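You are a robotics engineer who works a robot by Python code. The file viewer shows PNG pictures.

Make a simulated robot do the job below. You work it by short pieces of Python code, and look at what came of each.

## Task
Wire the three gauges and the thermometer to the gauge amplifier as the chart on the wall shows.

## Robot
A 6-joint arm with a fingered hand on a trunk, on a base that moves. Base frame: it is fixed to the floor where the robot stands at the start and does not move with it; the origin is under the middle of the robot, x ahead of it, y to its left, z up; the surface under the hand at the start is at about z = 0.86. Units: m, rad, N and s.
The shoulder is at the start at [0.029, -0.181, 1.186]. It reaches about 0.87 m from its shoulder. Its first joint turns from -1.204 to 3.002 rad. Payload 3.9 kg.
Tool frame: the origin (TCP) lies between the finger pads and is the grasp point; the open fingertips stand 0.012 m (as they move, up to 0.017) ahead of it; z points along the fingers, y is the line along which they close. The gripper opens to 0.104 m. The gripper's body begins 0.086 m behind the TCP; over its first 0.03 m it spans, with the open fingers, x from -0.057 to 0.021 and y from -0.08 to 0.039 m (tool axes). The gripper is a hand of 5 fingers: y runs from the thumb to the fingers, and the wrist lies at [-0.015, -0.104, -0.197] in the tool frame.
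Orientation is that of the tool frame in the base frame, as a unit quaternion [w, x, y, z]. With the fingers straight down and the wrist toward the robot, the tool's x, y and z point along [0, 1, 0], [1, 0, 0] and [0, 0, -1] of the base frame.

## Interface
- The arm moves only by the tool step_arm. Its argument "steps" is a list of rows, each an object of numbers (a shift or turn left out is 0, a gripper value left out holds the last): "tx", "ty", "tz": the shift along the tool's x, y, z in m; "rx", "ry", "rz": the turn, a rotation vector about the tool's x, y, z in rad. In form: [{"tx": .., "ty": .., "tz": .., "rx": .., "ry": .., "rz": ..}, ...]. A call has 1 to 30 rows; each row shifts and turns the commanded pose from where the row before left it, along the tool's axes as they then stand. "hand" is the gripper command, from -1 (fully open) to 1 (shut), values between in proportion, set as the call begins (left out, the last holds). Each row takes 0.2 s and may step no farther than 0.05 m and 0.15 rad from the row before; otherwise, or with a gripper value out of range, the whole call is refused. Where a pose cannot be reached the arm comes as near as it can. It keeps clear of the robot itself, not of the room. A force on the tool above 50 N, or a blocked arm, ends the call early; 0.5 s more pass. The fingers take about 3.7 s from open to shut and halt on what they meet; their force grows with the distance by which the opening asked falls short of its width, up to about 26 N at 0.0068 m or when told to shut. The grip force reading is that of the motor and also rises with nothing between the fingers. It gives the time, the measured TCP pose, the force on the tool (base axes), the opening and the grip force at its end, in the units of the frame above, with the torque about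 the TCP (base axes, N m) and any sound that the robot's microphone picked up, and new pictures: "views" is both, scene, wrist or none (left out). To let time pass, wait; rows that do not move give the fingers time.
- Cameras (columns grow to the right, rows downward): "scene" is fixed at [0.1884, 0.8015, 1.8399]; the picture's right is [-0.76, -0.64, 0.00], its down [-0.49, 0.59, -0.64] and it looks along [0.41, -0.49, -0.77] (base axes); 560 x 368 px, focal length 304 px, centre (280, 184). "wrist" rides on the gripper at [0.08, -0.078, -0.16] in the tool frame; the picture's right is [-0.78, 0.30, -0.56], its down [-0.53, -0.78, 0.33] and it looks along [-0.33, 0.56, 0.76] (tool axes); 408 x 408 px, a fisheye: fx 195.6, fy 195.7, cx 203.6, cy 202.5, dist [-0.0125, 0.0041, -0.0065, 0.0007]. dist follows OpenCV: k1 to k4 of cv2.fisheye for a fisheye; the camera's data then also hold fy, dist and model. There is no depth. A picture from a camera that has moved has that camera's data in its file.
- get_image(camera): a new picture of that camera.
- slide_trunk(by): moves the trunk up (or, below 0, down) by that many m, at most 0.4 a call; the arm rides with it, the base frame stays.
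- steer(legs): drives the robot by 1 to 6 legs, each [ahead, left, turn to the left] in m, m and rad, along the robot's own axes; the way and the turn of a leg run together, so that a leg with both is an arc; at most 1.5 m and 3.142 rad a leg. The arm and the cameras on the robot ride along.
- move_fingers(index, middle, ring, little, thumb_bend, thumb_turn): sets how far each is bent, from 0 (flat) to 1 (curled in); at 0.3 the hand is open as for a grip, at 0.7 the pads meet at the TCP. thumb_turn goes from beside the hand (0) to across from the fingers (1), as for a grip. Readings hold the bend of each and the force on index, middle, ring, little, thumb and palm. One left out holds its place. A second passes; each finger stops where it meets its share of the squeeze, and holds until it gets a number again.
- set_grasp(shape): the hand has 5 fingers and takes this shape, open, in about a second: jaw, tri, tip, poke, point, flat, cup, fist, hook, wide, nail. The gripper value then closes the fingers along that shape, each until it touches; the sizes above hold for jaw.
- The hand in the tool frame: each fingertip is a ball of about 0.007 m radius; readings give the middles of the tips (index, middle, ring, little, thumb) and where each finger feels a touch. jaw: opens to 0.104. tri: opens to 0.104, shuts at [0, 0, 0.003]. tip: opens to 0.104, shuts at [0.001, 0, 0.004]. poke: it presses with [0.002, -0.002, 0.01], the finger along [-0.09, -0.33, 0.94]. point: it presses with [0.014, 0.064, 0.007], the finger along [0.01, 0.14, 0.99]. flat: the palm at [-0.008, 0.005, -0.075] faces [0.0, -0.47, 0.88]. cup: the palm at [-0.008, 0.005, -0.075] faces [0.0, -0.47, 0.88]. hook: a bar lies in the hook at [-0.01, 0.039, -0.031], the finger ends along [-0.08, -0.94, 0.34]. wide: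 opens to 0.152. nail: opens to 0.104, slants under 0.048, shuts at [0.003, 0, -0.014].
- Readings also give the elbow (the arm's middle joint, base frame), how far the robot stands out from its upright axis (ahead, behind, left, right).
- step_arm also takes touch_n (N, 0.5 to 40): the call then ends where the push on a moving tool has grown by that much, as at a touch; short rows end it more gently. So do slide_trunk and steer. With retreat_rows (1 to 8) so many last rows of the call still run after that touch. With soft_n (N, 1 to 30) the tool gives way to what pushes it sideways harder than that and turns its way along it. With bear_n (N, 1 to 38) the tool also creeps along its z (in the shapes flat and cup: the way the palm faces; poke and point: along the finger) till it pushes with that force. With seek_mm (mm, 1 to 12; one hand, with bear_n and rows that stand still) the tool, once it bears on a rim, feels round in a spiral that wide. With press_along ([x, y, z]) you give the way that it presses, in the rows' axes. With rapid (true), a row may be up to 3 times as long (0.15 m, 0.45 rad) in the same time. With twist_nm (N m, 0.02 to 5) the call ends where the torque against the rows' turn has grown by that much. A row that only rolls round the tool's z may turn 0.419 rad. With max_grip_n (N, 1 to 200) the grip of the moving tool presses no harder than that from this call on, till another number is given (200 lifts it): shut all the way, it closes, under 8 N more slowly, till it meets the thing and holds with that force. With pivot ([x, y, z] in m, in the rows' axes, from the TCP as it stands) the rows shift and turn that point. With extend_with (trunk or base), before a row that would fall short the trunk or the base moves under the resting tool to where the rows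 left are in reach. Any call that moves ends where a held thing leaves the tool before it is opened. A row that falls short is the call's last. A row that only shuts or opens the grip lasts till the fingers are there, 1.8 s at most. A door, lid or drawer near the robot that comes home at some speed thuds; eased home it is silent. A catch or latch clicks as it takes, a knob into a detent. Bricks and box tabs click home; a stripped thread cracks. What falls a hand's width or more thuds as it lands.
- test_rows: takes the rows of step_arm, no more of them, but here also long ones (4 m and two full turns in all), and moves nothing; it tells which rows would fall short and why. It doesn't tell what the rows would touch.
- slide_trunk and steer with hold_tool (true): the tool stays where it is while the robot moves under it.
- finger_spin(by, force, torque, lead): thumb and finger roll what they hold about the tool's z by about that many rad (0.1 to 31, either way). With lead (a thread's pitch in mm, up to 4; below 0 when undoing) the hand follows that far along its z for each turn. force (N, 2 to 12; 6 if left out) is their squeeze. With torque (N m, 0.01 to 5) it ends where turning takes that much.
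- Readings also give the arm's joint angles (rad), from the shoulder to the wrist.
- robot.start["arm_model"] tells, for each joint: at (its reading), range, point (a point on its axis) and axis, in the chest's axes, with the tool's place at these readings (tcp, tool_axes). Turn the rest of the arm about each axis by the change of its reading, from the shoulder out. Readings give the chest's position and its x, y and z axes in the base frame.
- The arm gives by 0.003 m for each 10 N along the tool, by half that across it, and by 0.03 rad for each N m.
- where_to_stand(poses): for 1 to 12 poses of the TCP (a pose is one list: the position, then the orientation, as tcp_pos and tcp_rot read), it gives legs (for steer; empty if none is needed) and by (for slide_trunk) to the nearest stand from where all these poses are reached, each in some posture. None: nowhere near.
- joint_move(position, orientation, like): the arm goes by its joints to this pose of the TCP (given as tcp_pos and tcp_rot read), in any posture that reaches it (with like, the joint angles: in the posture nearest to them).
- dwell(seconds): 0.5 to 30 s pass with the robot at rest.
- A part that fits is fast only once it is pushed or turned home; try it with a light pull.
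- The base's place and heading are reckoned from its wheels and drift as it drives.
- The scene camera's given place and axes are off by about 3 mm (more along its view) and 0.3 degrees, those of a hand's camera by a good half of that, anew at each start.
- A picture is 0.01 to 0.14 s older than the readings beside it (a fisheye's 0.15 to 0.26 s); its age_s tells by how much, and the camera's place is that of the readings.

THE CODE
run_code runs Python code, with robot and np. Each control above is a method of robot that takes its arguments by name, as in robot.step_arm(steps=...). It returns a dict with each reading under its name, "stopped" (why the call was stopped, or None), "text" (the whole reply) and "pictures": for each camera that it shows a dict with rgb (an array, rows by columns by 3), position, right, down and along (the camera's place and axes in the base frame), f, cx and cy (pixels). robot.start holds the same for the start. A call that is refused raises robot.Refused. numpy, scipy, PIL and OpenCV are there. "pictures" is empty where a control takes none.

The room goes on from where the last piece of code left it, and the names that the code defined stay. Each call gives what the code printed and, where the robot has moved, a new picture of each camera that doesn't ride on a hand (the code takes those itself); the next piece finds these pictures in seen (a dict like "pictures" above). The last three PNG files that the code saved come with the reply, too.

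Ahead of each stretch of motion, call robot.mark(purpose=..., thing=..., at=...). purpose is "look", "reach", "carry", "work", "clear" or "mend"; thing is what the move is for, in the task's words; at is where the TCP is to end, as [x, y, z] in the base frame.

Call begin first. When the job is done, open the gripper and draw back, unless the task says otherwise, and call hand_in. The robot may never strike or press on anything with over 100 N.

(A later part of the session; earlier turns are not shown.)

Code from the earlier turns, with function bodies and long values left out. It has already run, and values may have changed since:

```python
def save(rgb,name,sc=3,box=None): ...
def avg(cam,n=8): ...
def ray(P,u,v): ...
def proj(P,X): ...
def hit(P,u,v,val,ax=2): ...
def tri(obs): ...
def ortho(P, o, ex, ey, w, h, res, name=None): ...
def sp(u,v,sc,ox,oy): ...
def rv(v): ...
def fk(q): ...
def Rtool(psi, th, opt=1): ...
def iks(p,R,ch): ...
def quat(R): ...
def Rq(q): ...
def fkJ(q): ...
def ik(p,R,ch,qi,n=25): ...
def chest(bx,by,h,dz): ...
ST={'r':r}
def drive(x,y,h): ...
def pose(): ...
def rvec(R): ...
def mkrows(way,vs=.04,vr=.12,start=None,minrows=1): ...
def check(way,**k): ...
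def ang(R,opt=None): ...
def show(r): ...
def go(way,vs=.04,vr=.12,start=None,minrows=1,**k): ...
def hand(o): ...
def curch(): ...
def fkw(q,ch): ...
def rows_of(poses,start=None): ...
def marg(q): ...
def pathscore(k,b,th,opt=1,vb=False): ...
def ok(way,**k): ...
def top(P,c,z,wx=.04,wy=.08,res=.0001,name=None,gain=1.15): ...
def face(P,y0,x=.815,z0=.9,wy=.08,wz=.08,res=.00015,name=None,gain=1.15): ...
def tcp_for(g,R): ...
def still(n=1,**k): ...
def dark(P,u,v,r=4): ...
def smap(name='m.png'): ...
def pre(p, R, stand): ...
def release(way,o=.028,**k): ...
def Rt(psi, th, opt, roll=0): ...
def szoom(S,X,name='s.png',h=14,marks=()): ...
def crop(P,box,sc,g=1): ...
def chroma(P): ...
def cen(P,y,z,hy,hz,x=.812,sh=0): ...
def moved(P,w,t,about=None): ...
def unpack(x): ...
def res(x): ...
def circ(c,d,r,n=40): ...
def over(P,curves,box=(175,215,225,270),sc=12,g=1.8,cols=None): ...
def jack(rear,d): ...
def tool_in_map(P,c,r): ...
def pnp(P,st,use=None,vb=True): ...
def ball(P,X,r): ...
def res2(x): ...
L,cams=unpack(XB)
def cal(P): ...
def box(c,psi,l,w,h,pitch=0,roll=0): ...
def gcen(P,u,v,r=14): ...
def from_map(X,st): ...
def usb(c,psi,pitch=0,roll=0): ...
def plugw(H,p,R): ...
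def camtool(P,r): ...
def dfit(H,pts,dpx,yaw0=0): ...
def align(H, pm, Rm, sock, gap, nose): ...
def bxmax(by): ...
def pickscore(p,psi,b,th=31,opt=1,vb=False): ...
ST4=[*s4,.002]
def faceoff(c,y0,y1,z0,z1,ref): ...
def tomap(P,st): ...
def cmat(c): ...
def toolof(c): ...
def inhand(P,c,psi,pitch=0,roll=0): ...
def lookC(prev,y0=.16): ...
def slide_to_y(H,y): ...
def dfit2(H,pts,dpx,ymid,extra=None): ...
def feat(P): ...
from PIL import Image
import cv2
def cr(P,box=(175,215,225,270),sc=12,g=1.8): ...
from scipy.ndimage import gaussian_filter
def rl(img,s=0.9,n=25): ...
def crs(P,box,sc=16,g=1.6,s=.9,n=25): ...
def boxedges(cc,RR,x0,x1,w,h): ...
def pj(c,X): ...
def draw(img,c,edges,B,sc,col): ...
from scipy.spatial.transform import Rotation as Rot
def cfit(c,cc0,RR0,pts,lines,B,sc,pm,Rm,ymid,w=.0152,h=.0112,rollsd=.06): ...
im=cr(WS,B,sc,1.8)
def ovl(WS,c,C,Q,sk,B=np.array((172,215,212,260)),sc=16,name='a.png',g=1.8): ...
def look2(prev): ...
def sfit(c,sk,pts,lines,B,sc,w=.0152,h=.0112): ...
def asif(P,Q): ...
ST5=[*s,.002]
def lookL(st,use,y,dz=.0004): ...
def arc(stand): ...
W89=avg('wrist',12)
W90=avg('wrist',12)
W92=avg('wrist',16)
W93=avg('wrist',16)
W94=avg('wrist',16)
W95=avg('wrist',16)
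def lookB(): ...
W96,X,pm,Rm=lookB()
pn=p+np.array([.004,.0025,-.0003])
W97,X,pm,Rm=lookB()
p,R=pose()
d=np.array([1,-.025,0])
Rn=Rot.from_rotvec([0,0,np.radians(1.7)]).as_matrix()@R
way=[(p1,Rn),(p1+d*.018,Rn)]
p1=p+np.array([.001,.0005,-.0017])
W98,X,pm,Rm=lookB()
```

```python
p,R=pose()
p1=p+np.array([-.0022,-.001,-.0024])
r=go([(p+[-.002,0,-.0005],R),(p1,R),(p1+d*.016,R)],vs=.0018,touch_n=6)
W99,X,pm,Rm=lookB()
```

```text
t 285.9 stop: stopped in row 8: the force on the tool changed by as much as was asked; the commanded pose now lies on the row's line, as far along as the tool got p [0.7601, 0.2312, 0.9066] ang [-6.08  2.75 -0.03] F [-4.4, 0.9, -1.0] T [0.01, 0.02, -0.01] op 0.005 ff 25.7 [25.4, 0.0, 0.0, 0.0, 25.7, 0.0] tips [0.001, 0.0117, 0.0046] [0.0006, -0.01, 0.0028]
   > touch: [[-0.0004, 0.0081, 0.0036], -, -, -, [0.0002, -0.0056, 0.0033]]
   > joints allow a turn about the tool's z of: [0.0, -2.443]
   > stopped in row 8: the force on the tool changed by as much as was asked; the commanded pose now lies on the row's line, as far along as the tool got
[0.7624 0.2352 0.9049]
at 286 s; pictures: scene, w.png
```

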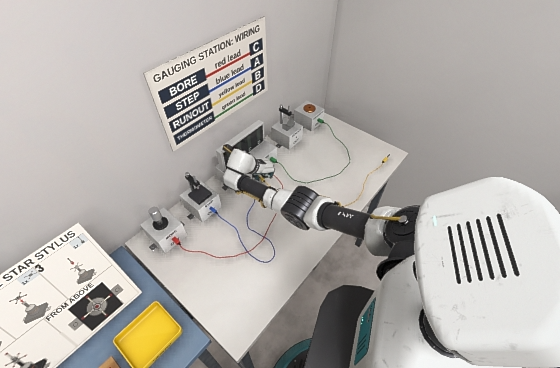

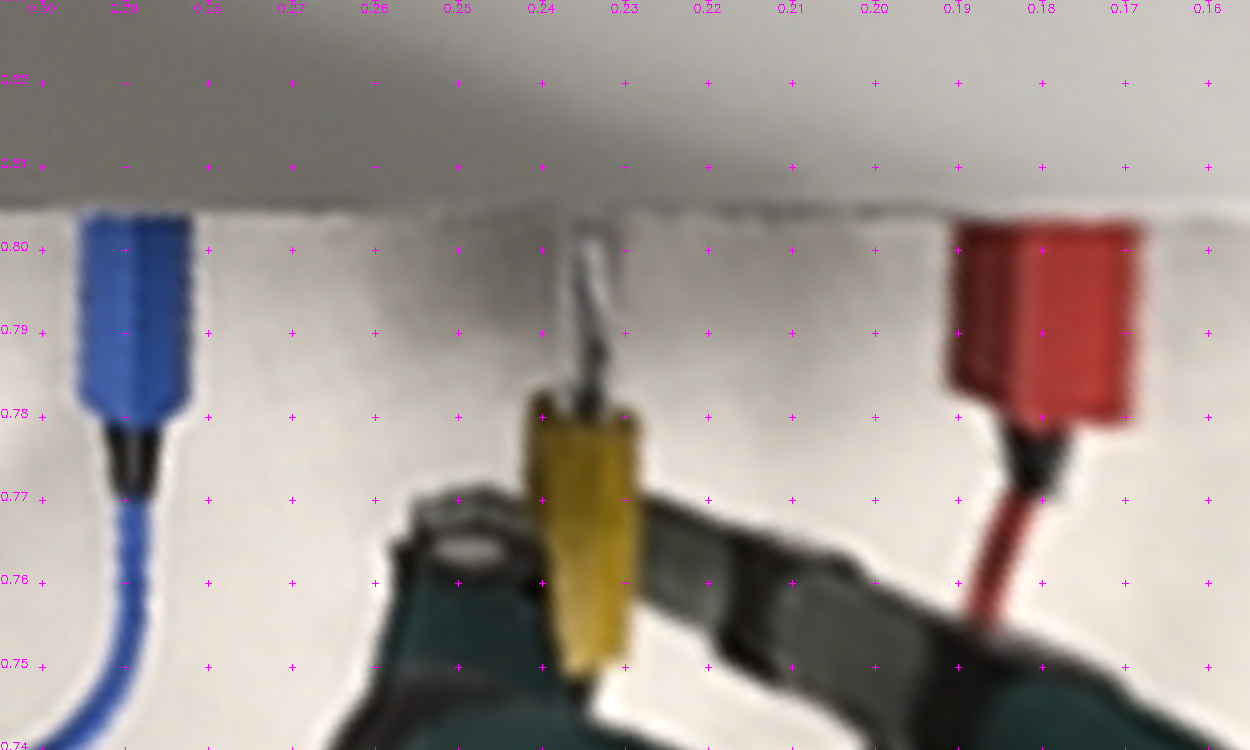

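```python
from scipy.ndimage import map_coordinates
def prof(P,cam,a,b,ext=.012,half=.0015):
    a=np.array(a,float);b=np.array(b,float);u=(b-a)/np.linalg.norm(b-a);n=np.cross([0,0,1],u)
    t=np.arange(-ext,np.linalg.norm(b-a)+ext,.0001)
    out=0
    for o in np.linspace(-half,half,5):
        uv=np.array([pj(cam,a+u*s+n*o) for s in t])
        out=out+np.stack([map_coordinates(P['rgb'][...,k].astype(float),[uv[:,1],uv[:,0]],order=3) for k in range(3)],1)/5
    return t,out
def ontop(cam,xy,z0,z1):
    C=np.array(cam['position']);X=np.array([xy[0],xy[1],z0]);return C+(X-C)*(z1-C[2])/(z0-C[2])
import matplotlib
items=[]
def add(nm,P,cam,rear,front,zplane,zaxis):
    zt=zaxis+.0061
    t,o=prof(P,cam,ontop(cam,rear,zplane,zt),ontop(cam,front,zplane,zt))
    y=(o[:,0]+o[:,1])/2-o[:,2]
    g=np.gradient(gaussian_filter(y,3))
    i=np.argmax(g[:170]);j=len(g)-170+np.argmin(g[-170:])
    print(nm,'len',round((t[j]-t[i])*1e3,2))
    items.append((nm,t,y,o))
add('89',W89,cal(W89),(.430,.4505),(.430,.481),.8668,.8664)
add('90',W90,cal(W90),(.432,.4497),(.4275,.4805),.8668,.8664)
add('92',W92,cal(W92),(.5222,.3935),(.5345,.4203),.868,.869)
for nm,P,re,fr in (('93',W93,(.528,.388),(.5385,.418)),('94',W94,(.528,.388),(.5385,.418)),('96',W96,(.528,.388),(.5385,.418)),('97',W97,(.528,.388),(.5385,.418)),('98',W98,(.528,.388),(.5385,.418)),('99',W99,(.528,.388),(.5385,.418))):
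    add(nm,P,cal(W93),re,fr,.8662,.8719-.003)
im=np.full((900,1200,3),255,np.uint8)
for k,(nm,t,y,o) in enumerate(items):
    pts=np.c_[(t+.012)*20000,95*(k+1)-y/y.max()*85].astype(np.int32);cv2.polylines(im,[pts],False,(0,0,0));cv2.putText(im,nm,(5,95*k+40),0,.6,(255,0,0))
    l=o.mean(1);pts=np.c_[(t+.012)*20000,95*(k+1)-l/l.max()*85].astype(np.int32);cv2.polylines(im,[pts],False,(0,0,255))
Image.fromarray(im).save('a.png')
```

```text
Traceback (most recent call last):
  File "code165", line 12, in <module>
    import matplotlib
ModuleNotFoundError: No module named 'matplotlib'
at 286 s; pictures: none, as the robot has not moved
```

```python
items=[]
def add(nm,P,cam,rear,front,zplane,zaxis):
    zt=zaxis+.0061
    t,o=prof(P,cam,ontop(cam,rear,zplane,zt),ontop(cam,front,zplane,zt))
    y=(o[:,0]+o[:,1])/2-o[:,2]
    g=np.gradient(gaussian_filter(y,3))
    i=np.argmax(g[:170]);j=len(g)-170+np.argmin(g[-170:])
    print(nm,'len',round((t[j]-t[i])*1e3,2),round(t[i]*1e3,1),round(t[j]*1e3,1))
    items.append((nm,t,y,o))
add('89',W89,cal(W89),(.430,.4505),(.430,.481),.8668,.8664)
add('90',W90,cal(W90),(.432,.4497),(.4275,.4805),.8668,.8664)
add('92',W92,cal(W92),(.5222,.3935),(.5345,.4203),.868,.869)
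for nm,P in (('93',W93),('94',W94),('96',W96),('97',W97),('98',W98),('99',W99)):
    add(nm,P,cal(W93),(.528,.388),(.5385,.418),.8662,.8719-.003)
im=np.full((900,1200,3),255,np.uint8)
for k,(nm,t,y,o) in enumerate(items):
    pts=np.c_[(t+.012)*20000,95*(k+1)-y/y.max()*85].astype(np.int32);cv2.polylines(im,[pts],False,(0,0,0));cv2.putText(im,nm,(5,95*k+40),0,.6,(255,0,0))
    l=o.mean(1);pts=np.c_[(t+.012)*20000,95*(k+1)-l/l.max()*85].astype(np.int32);cv2.polylines(im,[pts],False,(0,0,255))
Image.fromarray(im).save('a.png')
Image.fromarray(np.vstack([np.hstack([crs(P,(145,205,215,260),8,1.4,n=15) for P in row]) for row in ((W93,W96),(W98,W99))])).save('b.png')
```

```text
89 len 29.6 0.1 29.7
90 len 29.7 0.5 30.2
92 len 29.6 -0.9 28.7
93 len 29.2 0.5 29.7
94 len 29.6 0.4 30.0
96 len 29.1 -0.3 28.8
97 len 29.6 0.4 30.0
98 len 29.2 0.3 29.5
99 len 29.0 0.2 29.2
at 286 s; pictures: a.png, b.png
```

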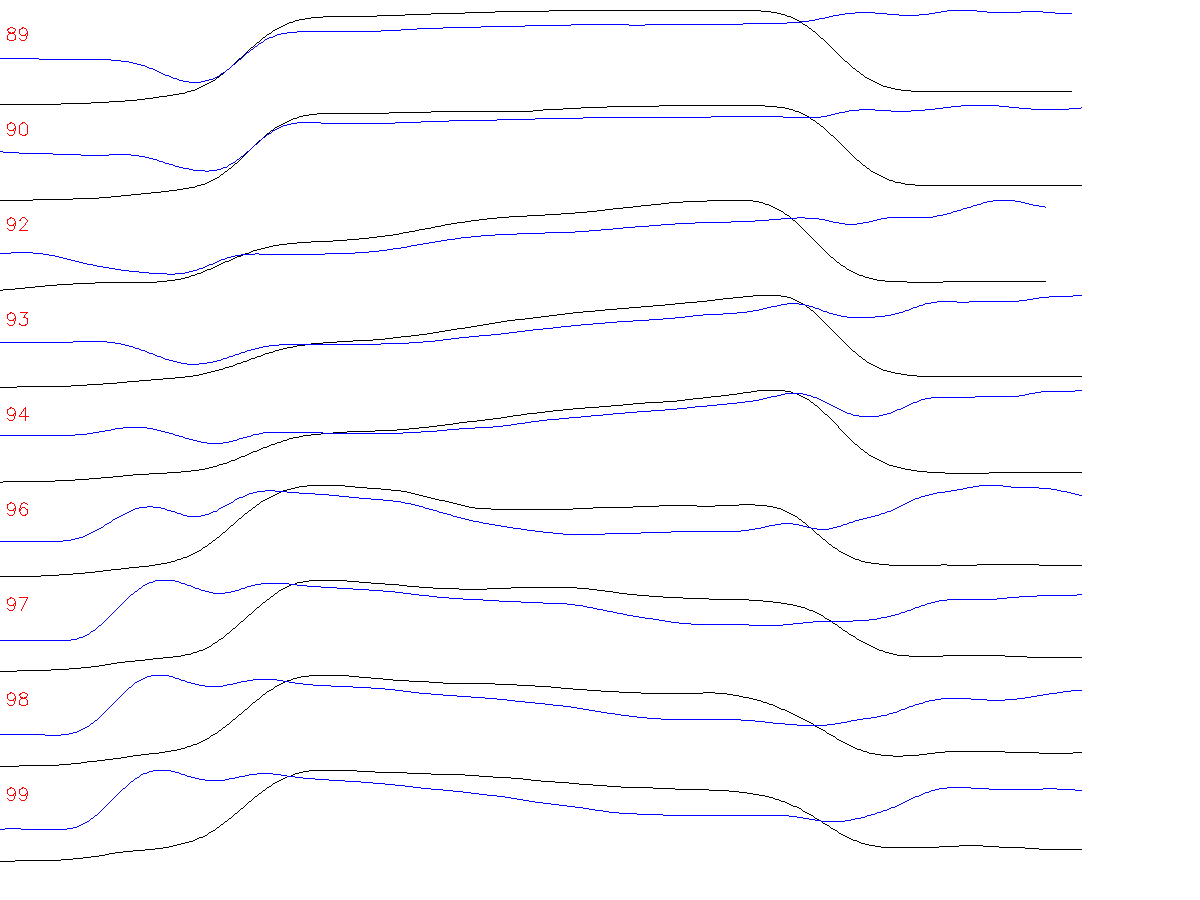

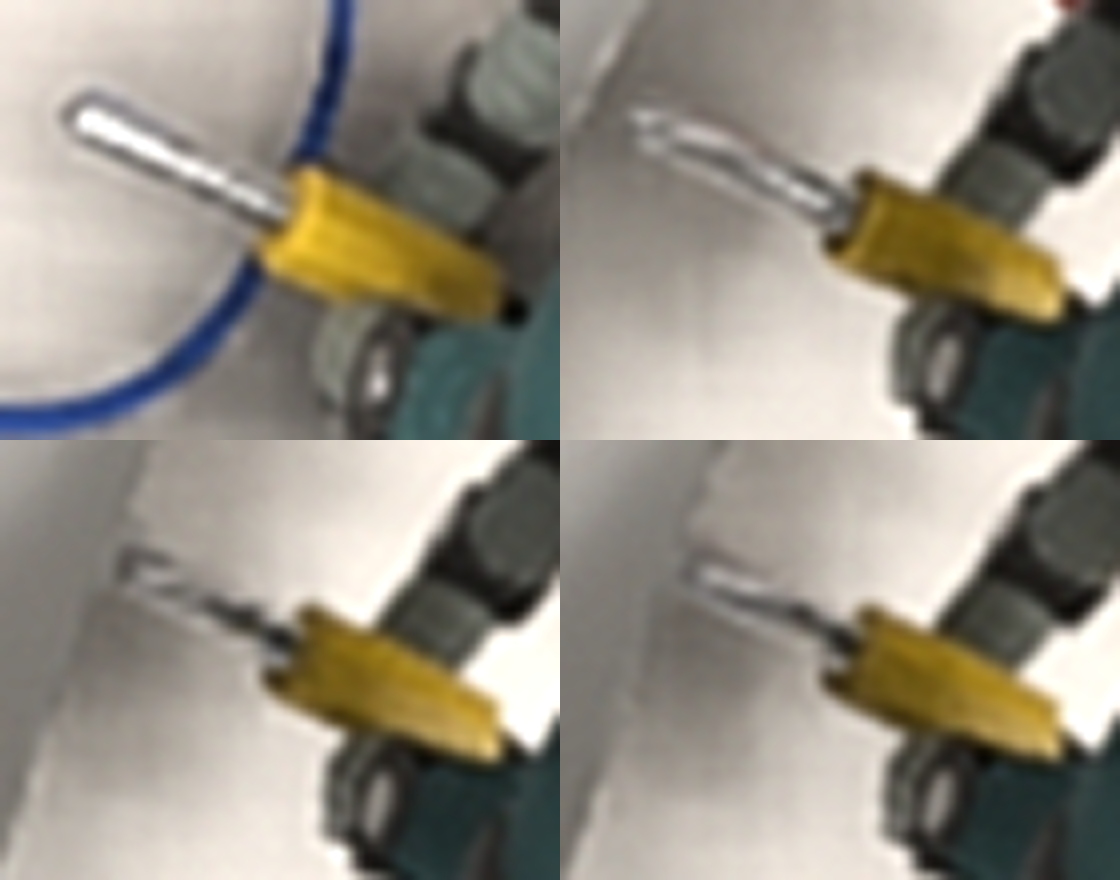

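```python
p,R=pose()
r=go([(p+[0,.0005,.0015],R)],vs=.0005,minrows=3)
W100,X,pm,Rm=lookB()
```

```text
t 287.1 stop: None p [0.7619, 0.2299, 0.9081] ang [-6.19  2.75 -0.03] F [-3.6, -0.7, -0.8] T [-0.02, 0.02, 0.03] op 0.005 ff 25.5 [25.4, 0.0, 0.0, 0.1, 25.5, 0.1] tips [0.001, 0.0117, 0.0046] [0.0006, -0.01, 0.0028]
   > touch: [[-0.0002, 0.0078, 0.0041], -, -, -, [0.0004, -0.0064, 0.0028]]
   > joints allow a turn about the tool's z of: [0.0, -2.618]
[0.7635 0.234  0.9073]
at 287 s; pictures: scene, w.png
```

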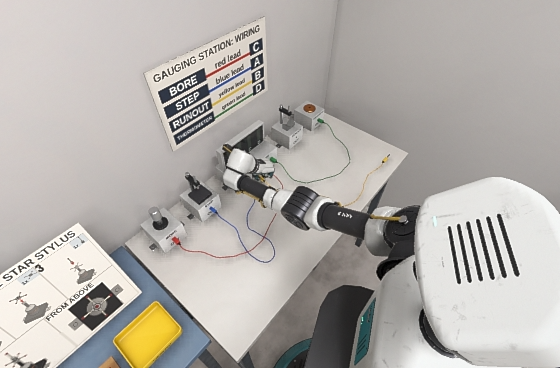

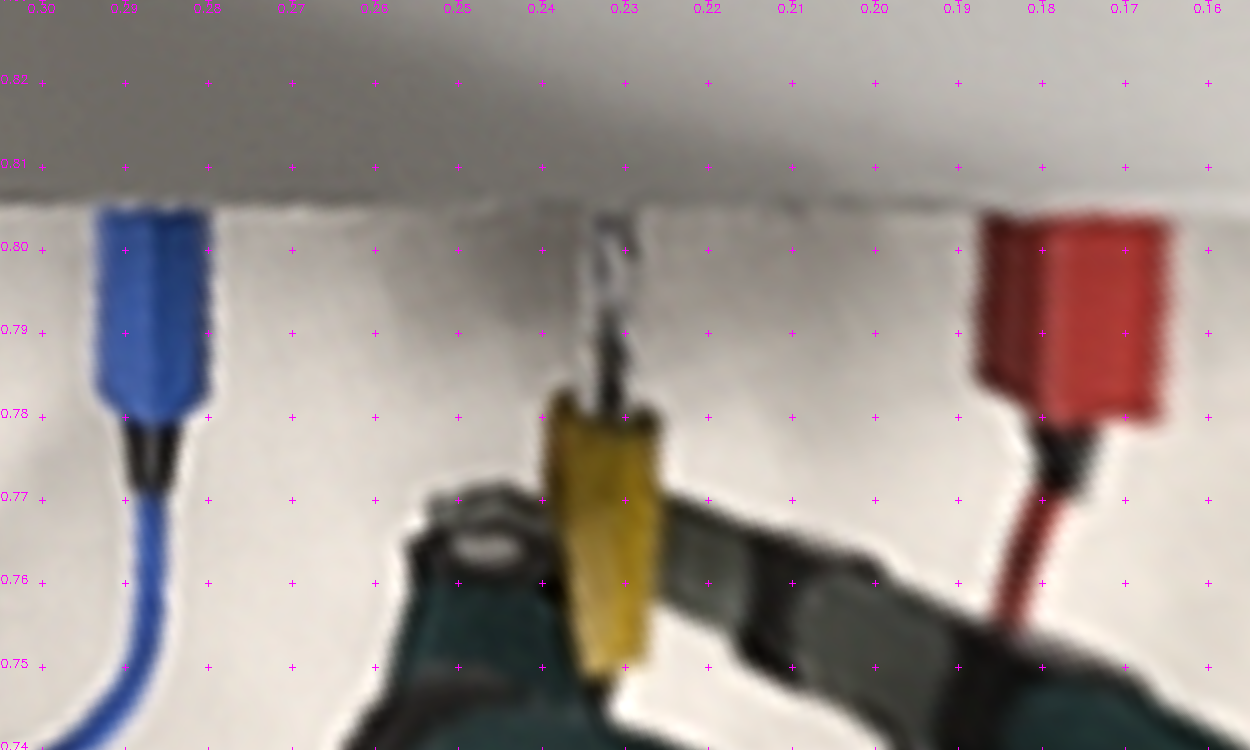

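```python
for k in range(2):
    p,R=pose()
    st=[-.0032,-.002][k]
    r=go([(p+[0,st*.48,st],R)],vs=.0006,minrows=3)
    if ST['r']['force'][0]>-1.7: break
W101,X,pm,Rm=lookB()
add('101',W101,cal(W93),(.528,.388),(.5385,.418),.8662,.8719-.003)
```

```text
t 288.7 stop: None p [0.7612, 0.228, 0.9049] ang [-6.08  2.76  0.08] F [-5.0, 1.8, -0.9] T [-0.01, 0.01, 0.03] op 0.005 ff 25.5 [25.1, 0.0, 0.0, 0.1, 26.3, 0.0] tips [0.001, 0.0117, 0.0046] [0.0006, -0.01, 0.0028]
   > touch: [[-0.0004, 0.0075, 0.0038], -, -, -, [0.0023, -0.0063, 0.0032]]
   > joints allow a turn about the tool's z of: [0.0, -2.443]
t 289.8 stop: None p [0.7615, 0.2274, 0.9033] ang [-6.08  2.87  0.08] F [-3.1, 0.8, 0.1] T [0.01, -0.07, 0.07] op 0.005 ff 25.9 [25.2, 0.0, 0.1, 0.0, 26.4, 0.1] tips [0.001, 0.0117, 0.0046] [0.0006, -0.01, 0.0028]
   > touch: [[0.0016, 0.0082, 0.004], -, -, -, [0.0014, -0.0058, 0.0023]]
   > joints allow a turn about the tool's z of: [0.0, -2.443]
[0.7629 0.2333 0.9033]
101 len 27.6 0.5 28.1
at 290 s; pictures: scene, w.png
```

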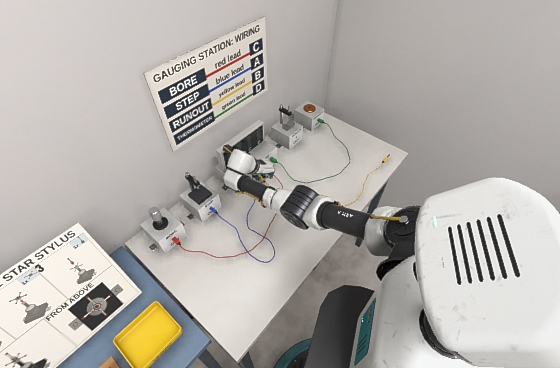

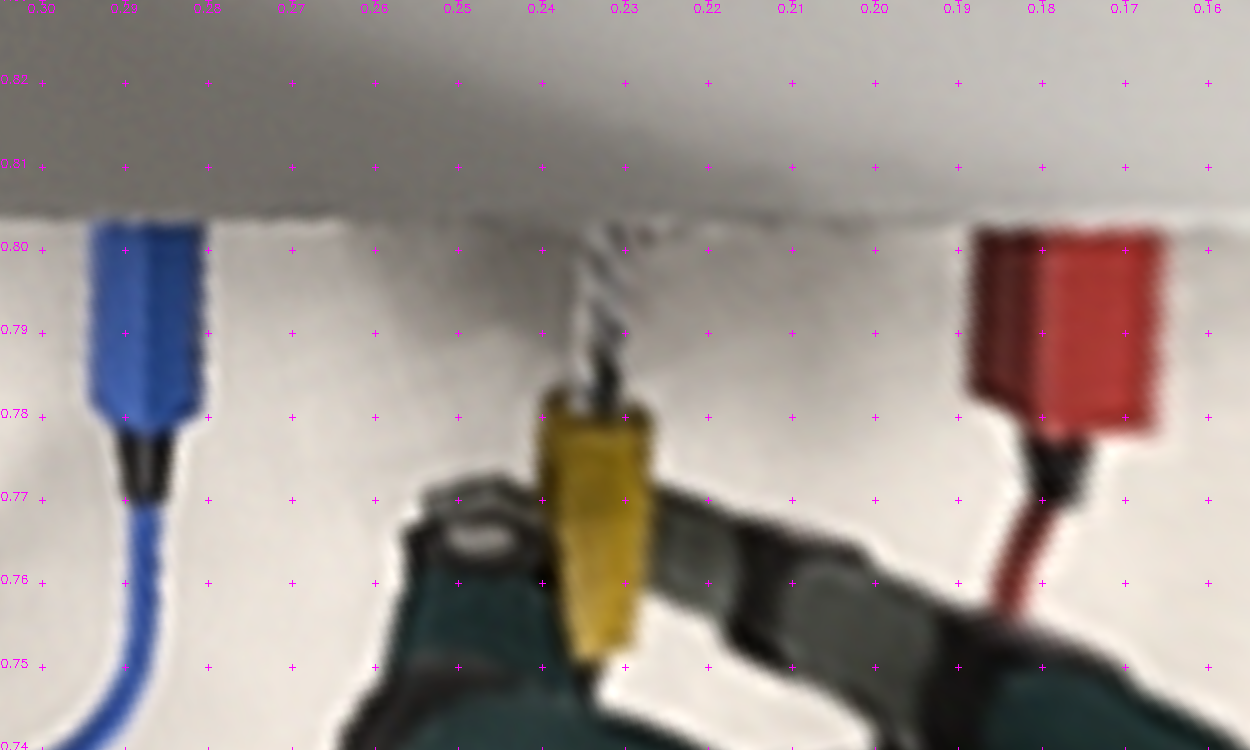

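```python
ims=[]
for k,st in (('W22',None),('W23',None),('W55',ST4),('W75',ST4),('W33',None),('W91',ST5)):
    P=globals()[k];c_=cal(P) if st is None else tomap(P,st)
    c_=dict(c_);c_['rgb']=rl(P['rgb'],.9,10)
    face(c_,.228,x=.812,z0=.9,wy=.15,wz=.06,res=.00025,name='t.png')
    ims.append(np.array(Image.open('t.png')))
Image.fromarray(np.vstack([np.hstack(ims[i:i+2]) for i in (0,2,4)])).save('a.png')
import os;os.remove('t.png')
print(L['sA'],L['sB'],L['sC'],L['sRUN'])
save(W101['rgb'],'b.png',2)
```

```text
[0.812  0.2852 0.9044] [0.812  0.2301 0.9044] [0.812  0.1749 0.9044] [ 0.812  -0.0572  0.9044]
at 290 s; pictures: a.png, b.png
```

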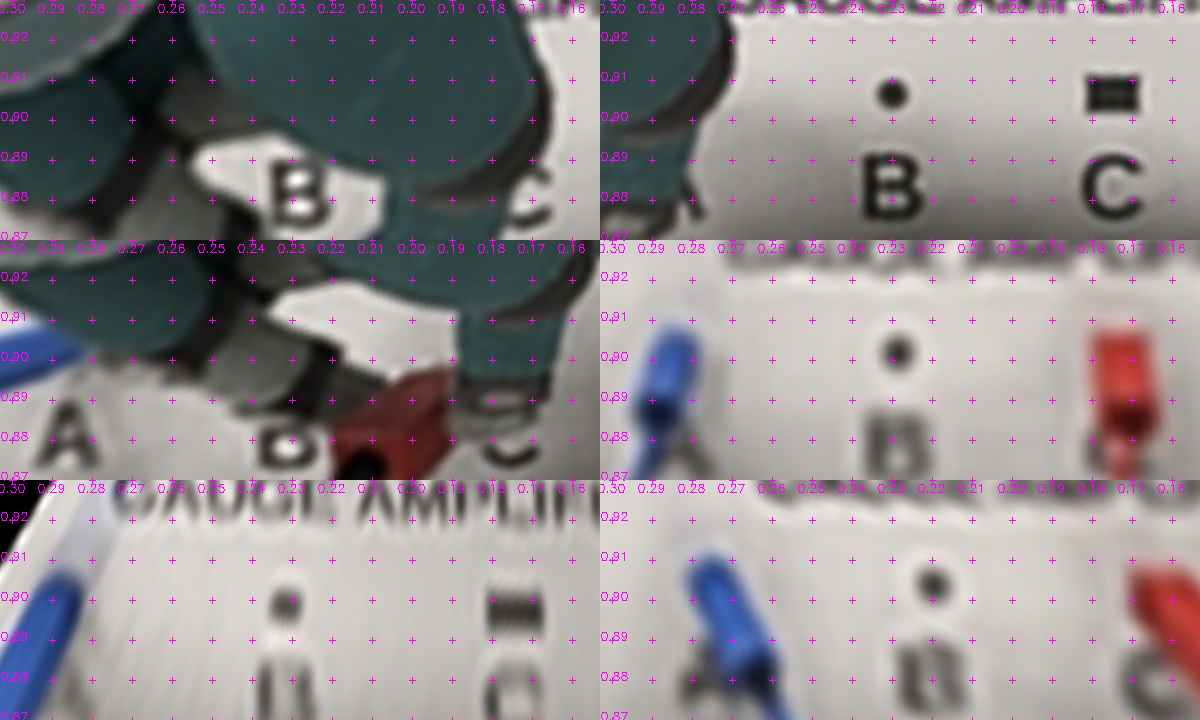

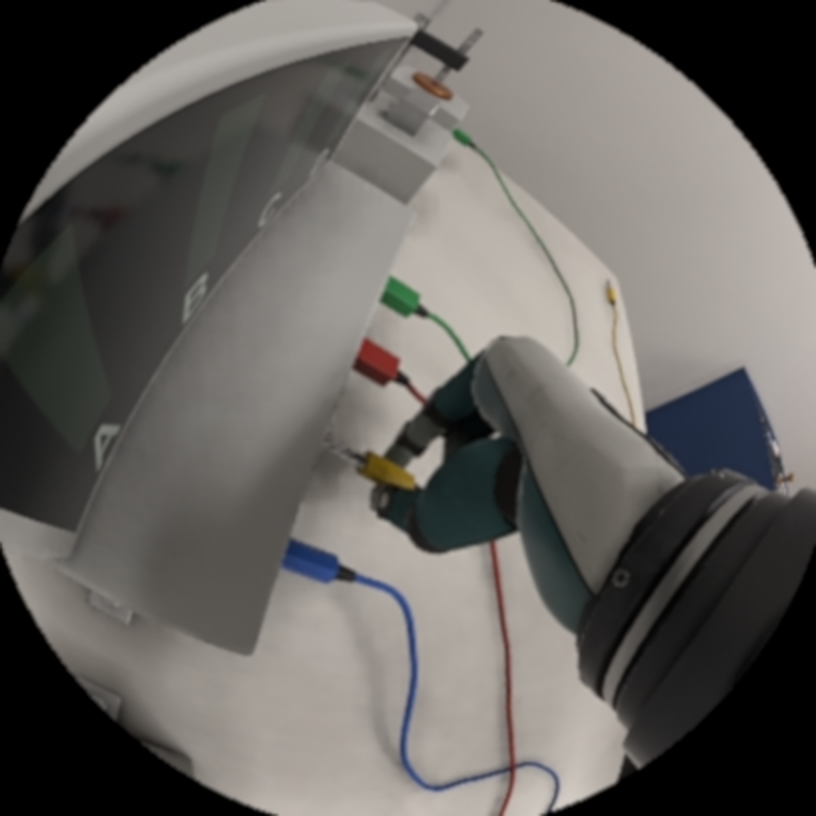

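```python
p,R=pose()
robot.mark(purpose='mend',thing='yellow plug at amplifier socket B',at=list(p+[0,.002,.005]))
r=go([(p+[0,.0022,.0052],R)],vs=.0013,minrows=3)
W102,X,pm,Rm=lookB()
for nm,P in (('100',W100),('102',W102),('102b',avg('wrist',30))): add(nm,P,cal(W93),(.528,.388),(.5385,.418),.8662,.8719-.003)
```

```text
t 291.3 stop: None p [0.7615, 0.2306, 0.9097] ang [-6.19  2.64 -0.03] F [-5.8, 0.3, -0.8] T [-0.01, 0.02, -0.02] op 0.005 ff 25.7 [25.1, 0.0, 0.0, 0.1, 25.4, 0.0] tips [0.001, 0.0117, 0.0046] [0.0006, -0.01, 0.0028]
   > touch: [[0.0005, 0.0082, 0.004], -, -, -, [0.001, -0.0054, 0.0033]]
   > joints allow a turn about the tool's z of: [0.0, -2.618]
[0.7619 0.2342 0.9084]
100 len 28.8 -0.0 28.8
102 len 28.4 0.5 28.9
102b len 28.0 0.5 28.5
at 291 s; pictures: scene, w.png
```

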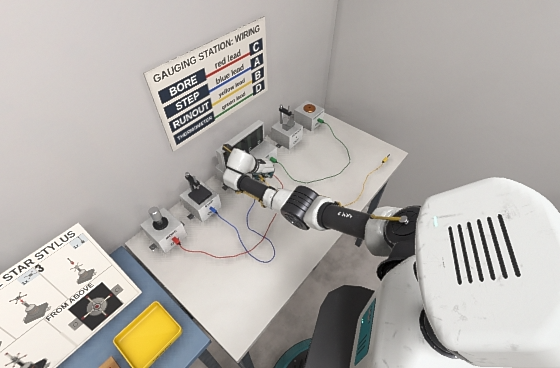

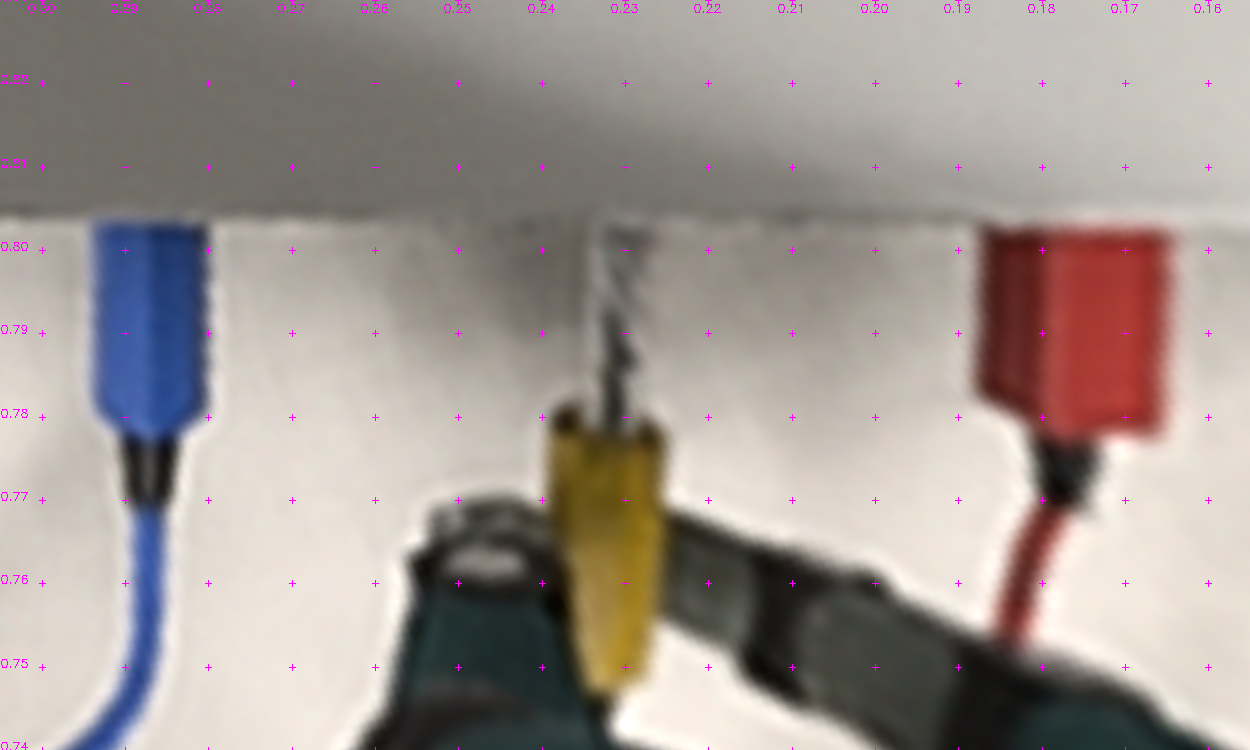

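```python
c93=cal(W93);p93,R93=toolof(c93)
u=np.array([np.cos(np.radians(68.1)),np.sin(np.radians(68.1)),0]);nl=np.array([-u[1],u[0],0])
O=np.array([p93[0],p93[1],p93[2]-.003])
ts=np.arange(.055,-.022,-.0001);ls=np.arange(.012,-.014,-.0001)
G=O+ts[:,None,None]*u+ls[None,:,None]*nl
UV=np.array(proj(c93,G.reshape(-1,3))).reshape(len(ts),len(ls),2).astype(np.float32)
ims=[]
for nm in (94,96,97,98,99,100,101,102):
    P=globals()['W%d'%nm]
    a=cv2.remap(rl(P['rgb'],.9,15).astype(np.float32),UV[...,0],UV[...,1],cv2.INTER_CUBIC)
    raw=cv2.remap(P['rgb'].astype(np.float32),UV[...,0],UV[...,1],cv2.INTER_CUBIC)
    b=raw[...,2]
    def edge(t0,t1,l0,l1,sg):
        pr=b[(ts>t0)&(ts<t1)].mean(0);g=np.gradient(gaussian_filter(pr,3))*sg;m=(ls>l0)&(ls<l1);w=np.clip(g[m]-g[m].max()*.6,0,None)
        return round((ls[m]*w).sum()/w.sum()*1e3,2)
    fl,fr,rr=edge(.011,.015,.001,.009,-1),edge(.011,.015,-.012,-.004,1),edge(-.011,-.008,-.012,-.004,1)
    print(nm,'front L,R',fl,fr,'mid',round((fl+fr)/2,2),'rear R',rr,'ang',round(np.degrees(((fl+fr)/2-6.8-rr)/22.5),1))
    a=np.clip(a*1.4,0,255).astype(np.uint8).copy();cv2.line(a,(130,0),(130,770),(255,0,255),1);cv2.putText(a,str(nm),(5,20),0,.6,(255,0,0));ims.append(a)
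Image.fromarray(np.hstack(ims)).resize((1560,578)).save('a.png')
```

```text
94 front L,R 6.38 -7.86 mid -0.74 rear R -8.46 ang 2.3
96 front L,R 6.29 -7.55 mid -0.63 rear R -7.35 ang -0.2
97 front L,R 5.74 -8.12 mid -1.19 rear R -6.82 ang -3.0
98 front L,R 5.59 -8.28 mid -1.34 rear R -6.84 ang -3.3
99 front L,R 5.72 -8.16 mid -1.22 rear R -6.84 ang -3.0
100 front L,R 5.54 -8.27 mid -1.36 rear R -6.85 ang -3.3
101 front L,R 5.49 -8.59 mid -1.55 rear R -6.38 ang -5.0
102 front L,R 5.31 -8.65 mid -1.67 rear R -6.59 ang -4.8
at 291 s; pictures: a.png
```

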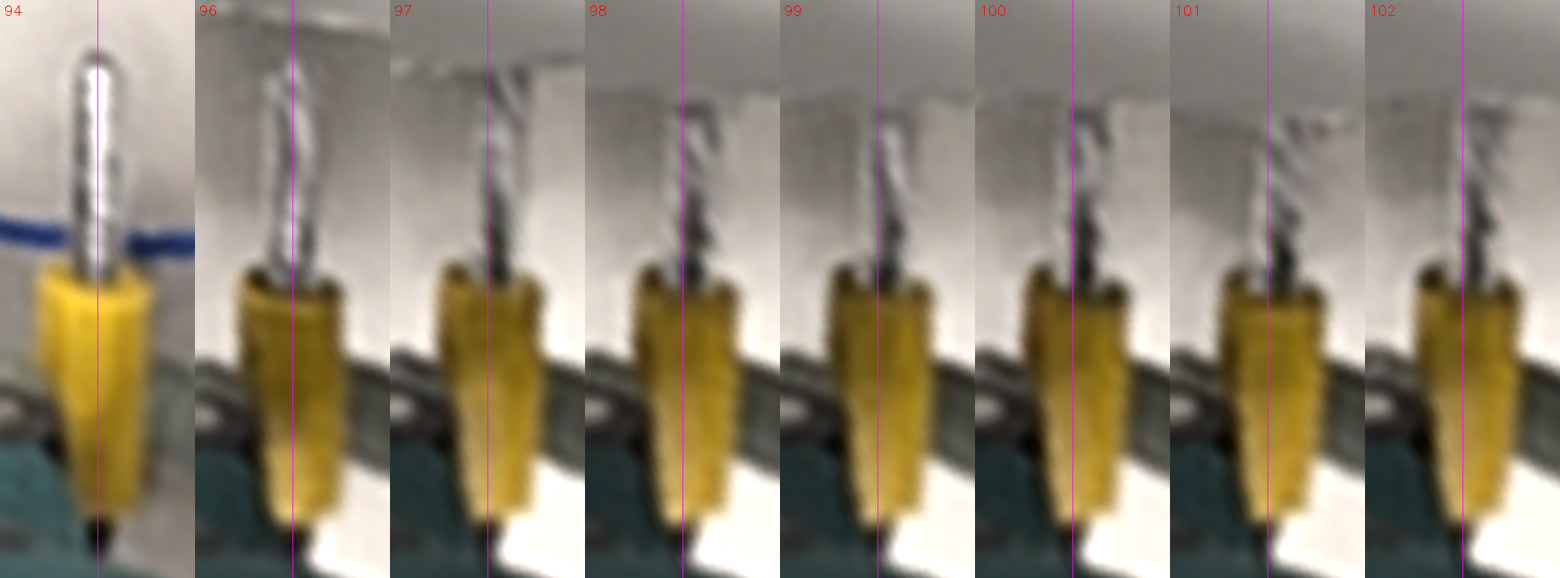

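```python
p,R=pose()
da=np.array([1,-.025,.11])
p1=p+np.array([-.0045,-.002,-.007])
robot.mark(purpose='work',thing='yellow plug into amplifier socket B',at=list(p1+da*.012))
r=go([(p+[-.0045,0,0],R),(p1+[-.0003,0,0],R)],vs=.003)
p,R=pose()
r=go([(p+da*.010,R)],vs=.0013,touch_n=4)
W103,X,pm,Rm=lookB()
```

```text
t 293.0 stop: None p [0.7573, 0.2276, 0.9034] ang [-6.08  2.98 -0.16] F [0.2, 0.1, -0.4] T [0.04, 0.02, -0.02] op 0.0044 ff 26.1 [26.3, 0.0, 0.0, 0.0, 26.4, 0.0] tips [0.001, 0.0117, 0.0046] [0.0084, -0.0086, 0.0032]
   > touch: [[0.002, 0.0083, 0.0048], -, -, -, [0.0059, -0.0045, 0.0031]]
   > joints allow a turn about the tool's z of: [0.0, -2.618]
t 295.7 stop: stopped in row 10: the force on the tool changed by as much as was asked; the commanded pose now lies on the row's line, as far along as the tool got p [0.7649, 0.2292, 0.9016] ang [-6.08  2.87 -0.04] F [-3.7, 1.8, 0.1] T [0.02, -0.02, 0.12] op 0.005 ff 25.9 [29.2, 0.0, 0.0, 0.0, 31.9, 0.0] tips [0.0005, 0.0104, 0.0041] [-0.0043, -0.0121, 0.0021]
   > touch: [[-0.0005, 0.0067, 0.0038], -, -, -, [-0.0028, -0.0079, 0.0029]]
   > joints allow a turn about the tool's z of: [0.0, -2.443]
   > stopped in row 10: the force on the tool changed by as much as was asked; the commanded pose now lies on the row's line, as far along as the tool got
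[0.7671 0.2331 0.9024]
at 296 s; pictures: scene, w.png
```

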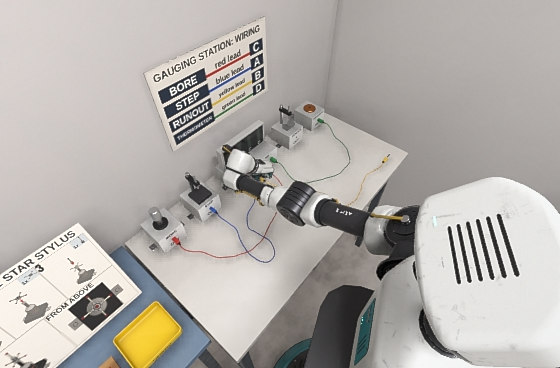

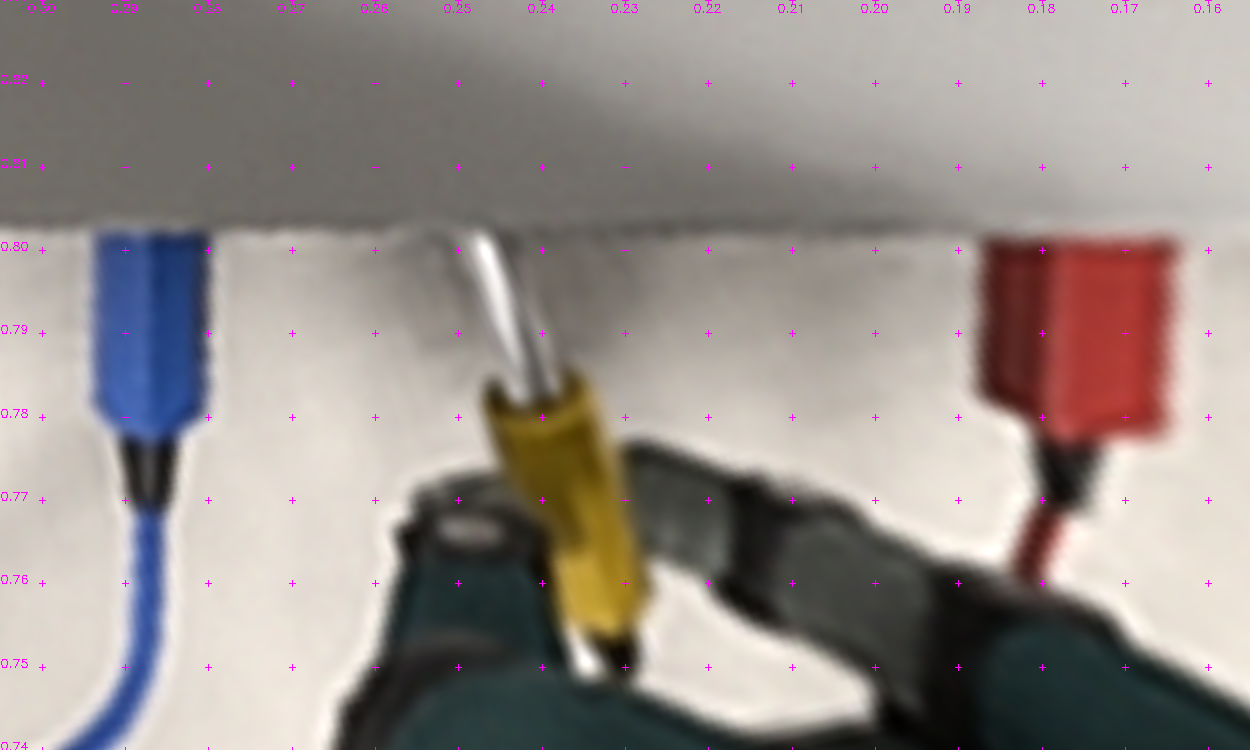

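```python
p,R=pose()
pl=np.array([.718,.240,.882])
robot.mark(purpose='mend',thing='yellow plug, laid down to be gripped level',at=[pl[0],pl[1],.873])
r=go([(p+[-.008,0,0],R),(p+[-.025,.004,-.004],R),(pl,Rt(-8,3,1))],vs=.007,vr=.05)
W104=avg('wrist',16);X=cal(W104);X['rgb']=rl(W104['rgb'],.9,15)
top(X,[.745,.24],.879,wx=.13,wy=.15,res=.00015,name='w.png',gain=1.3);print(toolof(X)[0])
```

```text
t 296.9 stop: stopped in row 6: the held thing left the tool; the commanded pose is now the measured one p [0.7397, 0.2335, 0.8975] ang [-6.2   2.99  0.07] F [-0.1, 0.3, 0.1] T [0.02, -0.01, 0.05] op 0.0 ff 8.5 [0.1, 0.1, 0.0, 0.1, 0.0, 0.0] tips [0.0026, -0.0002, 0.0019] [0.0144, 0.008, -0.0019]
   > joints allow a turn about the tool's z of: [0.175, -2.793]
   > stopped in row 6: the held thing left the tool; the commanded pose is now the measured one
[0.7374 0.2332 0.8976]
at 297 s; pictures: scene, w.png
```

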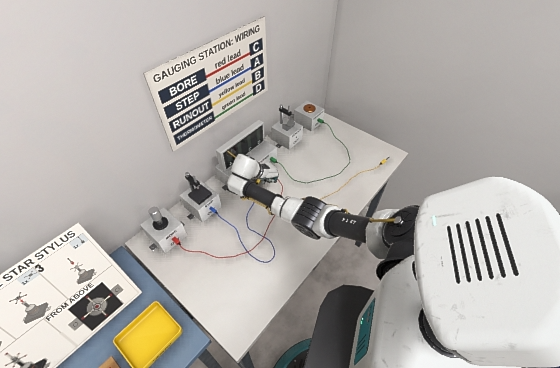

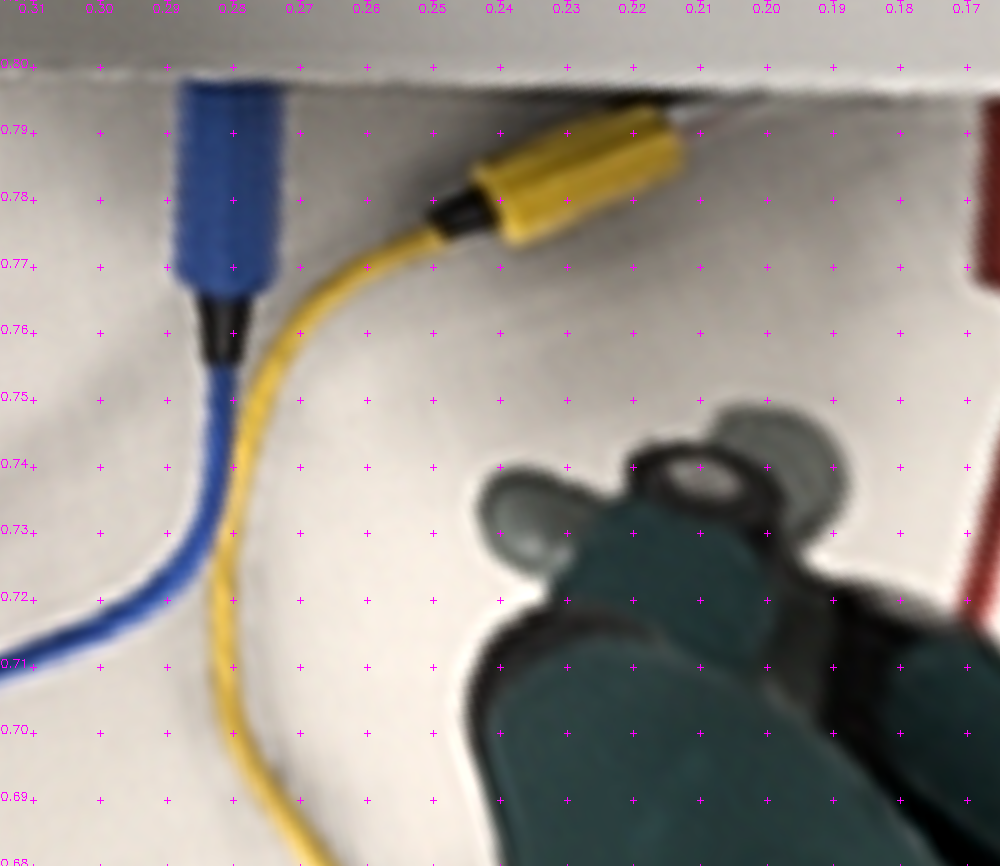

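```python
smap()
top(X,[.70,.24],.862,wx=.26,wy=.30,res=.0003,name='w.png',gain=1.2)
save(W104['rgb'],'a.png',2)
print(ST['r']['text'])
```

```text
t: 296.9
tcp_pos: [0.7397, 0.2335, 0.8975]
tcp_rot: [0.002, 0.998, -0.054, 0.026]
force: [-0.1, 0.3, 0.1]
wrist_torque: [0.02, -0.01, 0.05]
opening: 0.0
finger_force: 8.5
shape: tip
bend: [0.72, 0.94, 0.96, 0.97, 0.83, 1.0]
finger forces: [0.1, 0.1, 0.0, 0.1, 0.0, 0.0]
fingertips: [[0.0026, -0.0002, 0.0019], [-0.0081, -0.0038, -0.0492], [-0.0255, -0.0075, -0.0568], [-0.0357, -0.0079, -0.0631], [0.0144, 0.008, -0.0019]]
joint angles: [0.695, 0.389, 0.0, 0.73, -0.349, -1.545, 1.799]
elbow: [0.4165, 0.3813, 1.1209]
joints allow a turn about the tool's z of: [0.175, -2.793]
trunk travel left (down, up): [-0.439, 0.018]
robot x, y, heading: [0.0961, 0.5956, 0.348]
stands out: [0.557, 0.323, 0.284, 0.599]
chest position: [0.0715, 0.5787, 1.3364]
chest axes: [[0.9401, 0.3408, -0.0025], [-0.3408, 0.9401, 0.0033], [0.0035, -0.0023, 1.0]]
stopped in row 6: the held thing left the tool; the commanded pose is now the measured one
at 297 s; pictures: m.png, w.png, a.png
```

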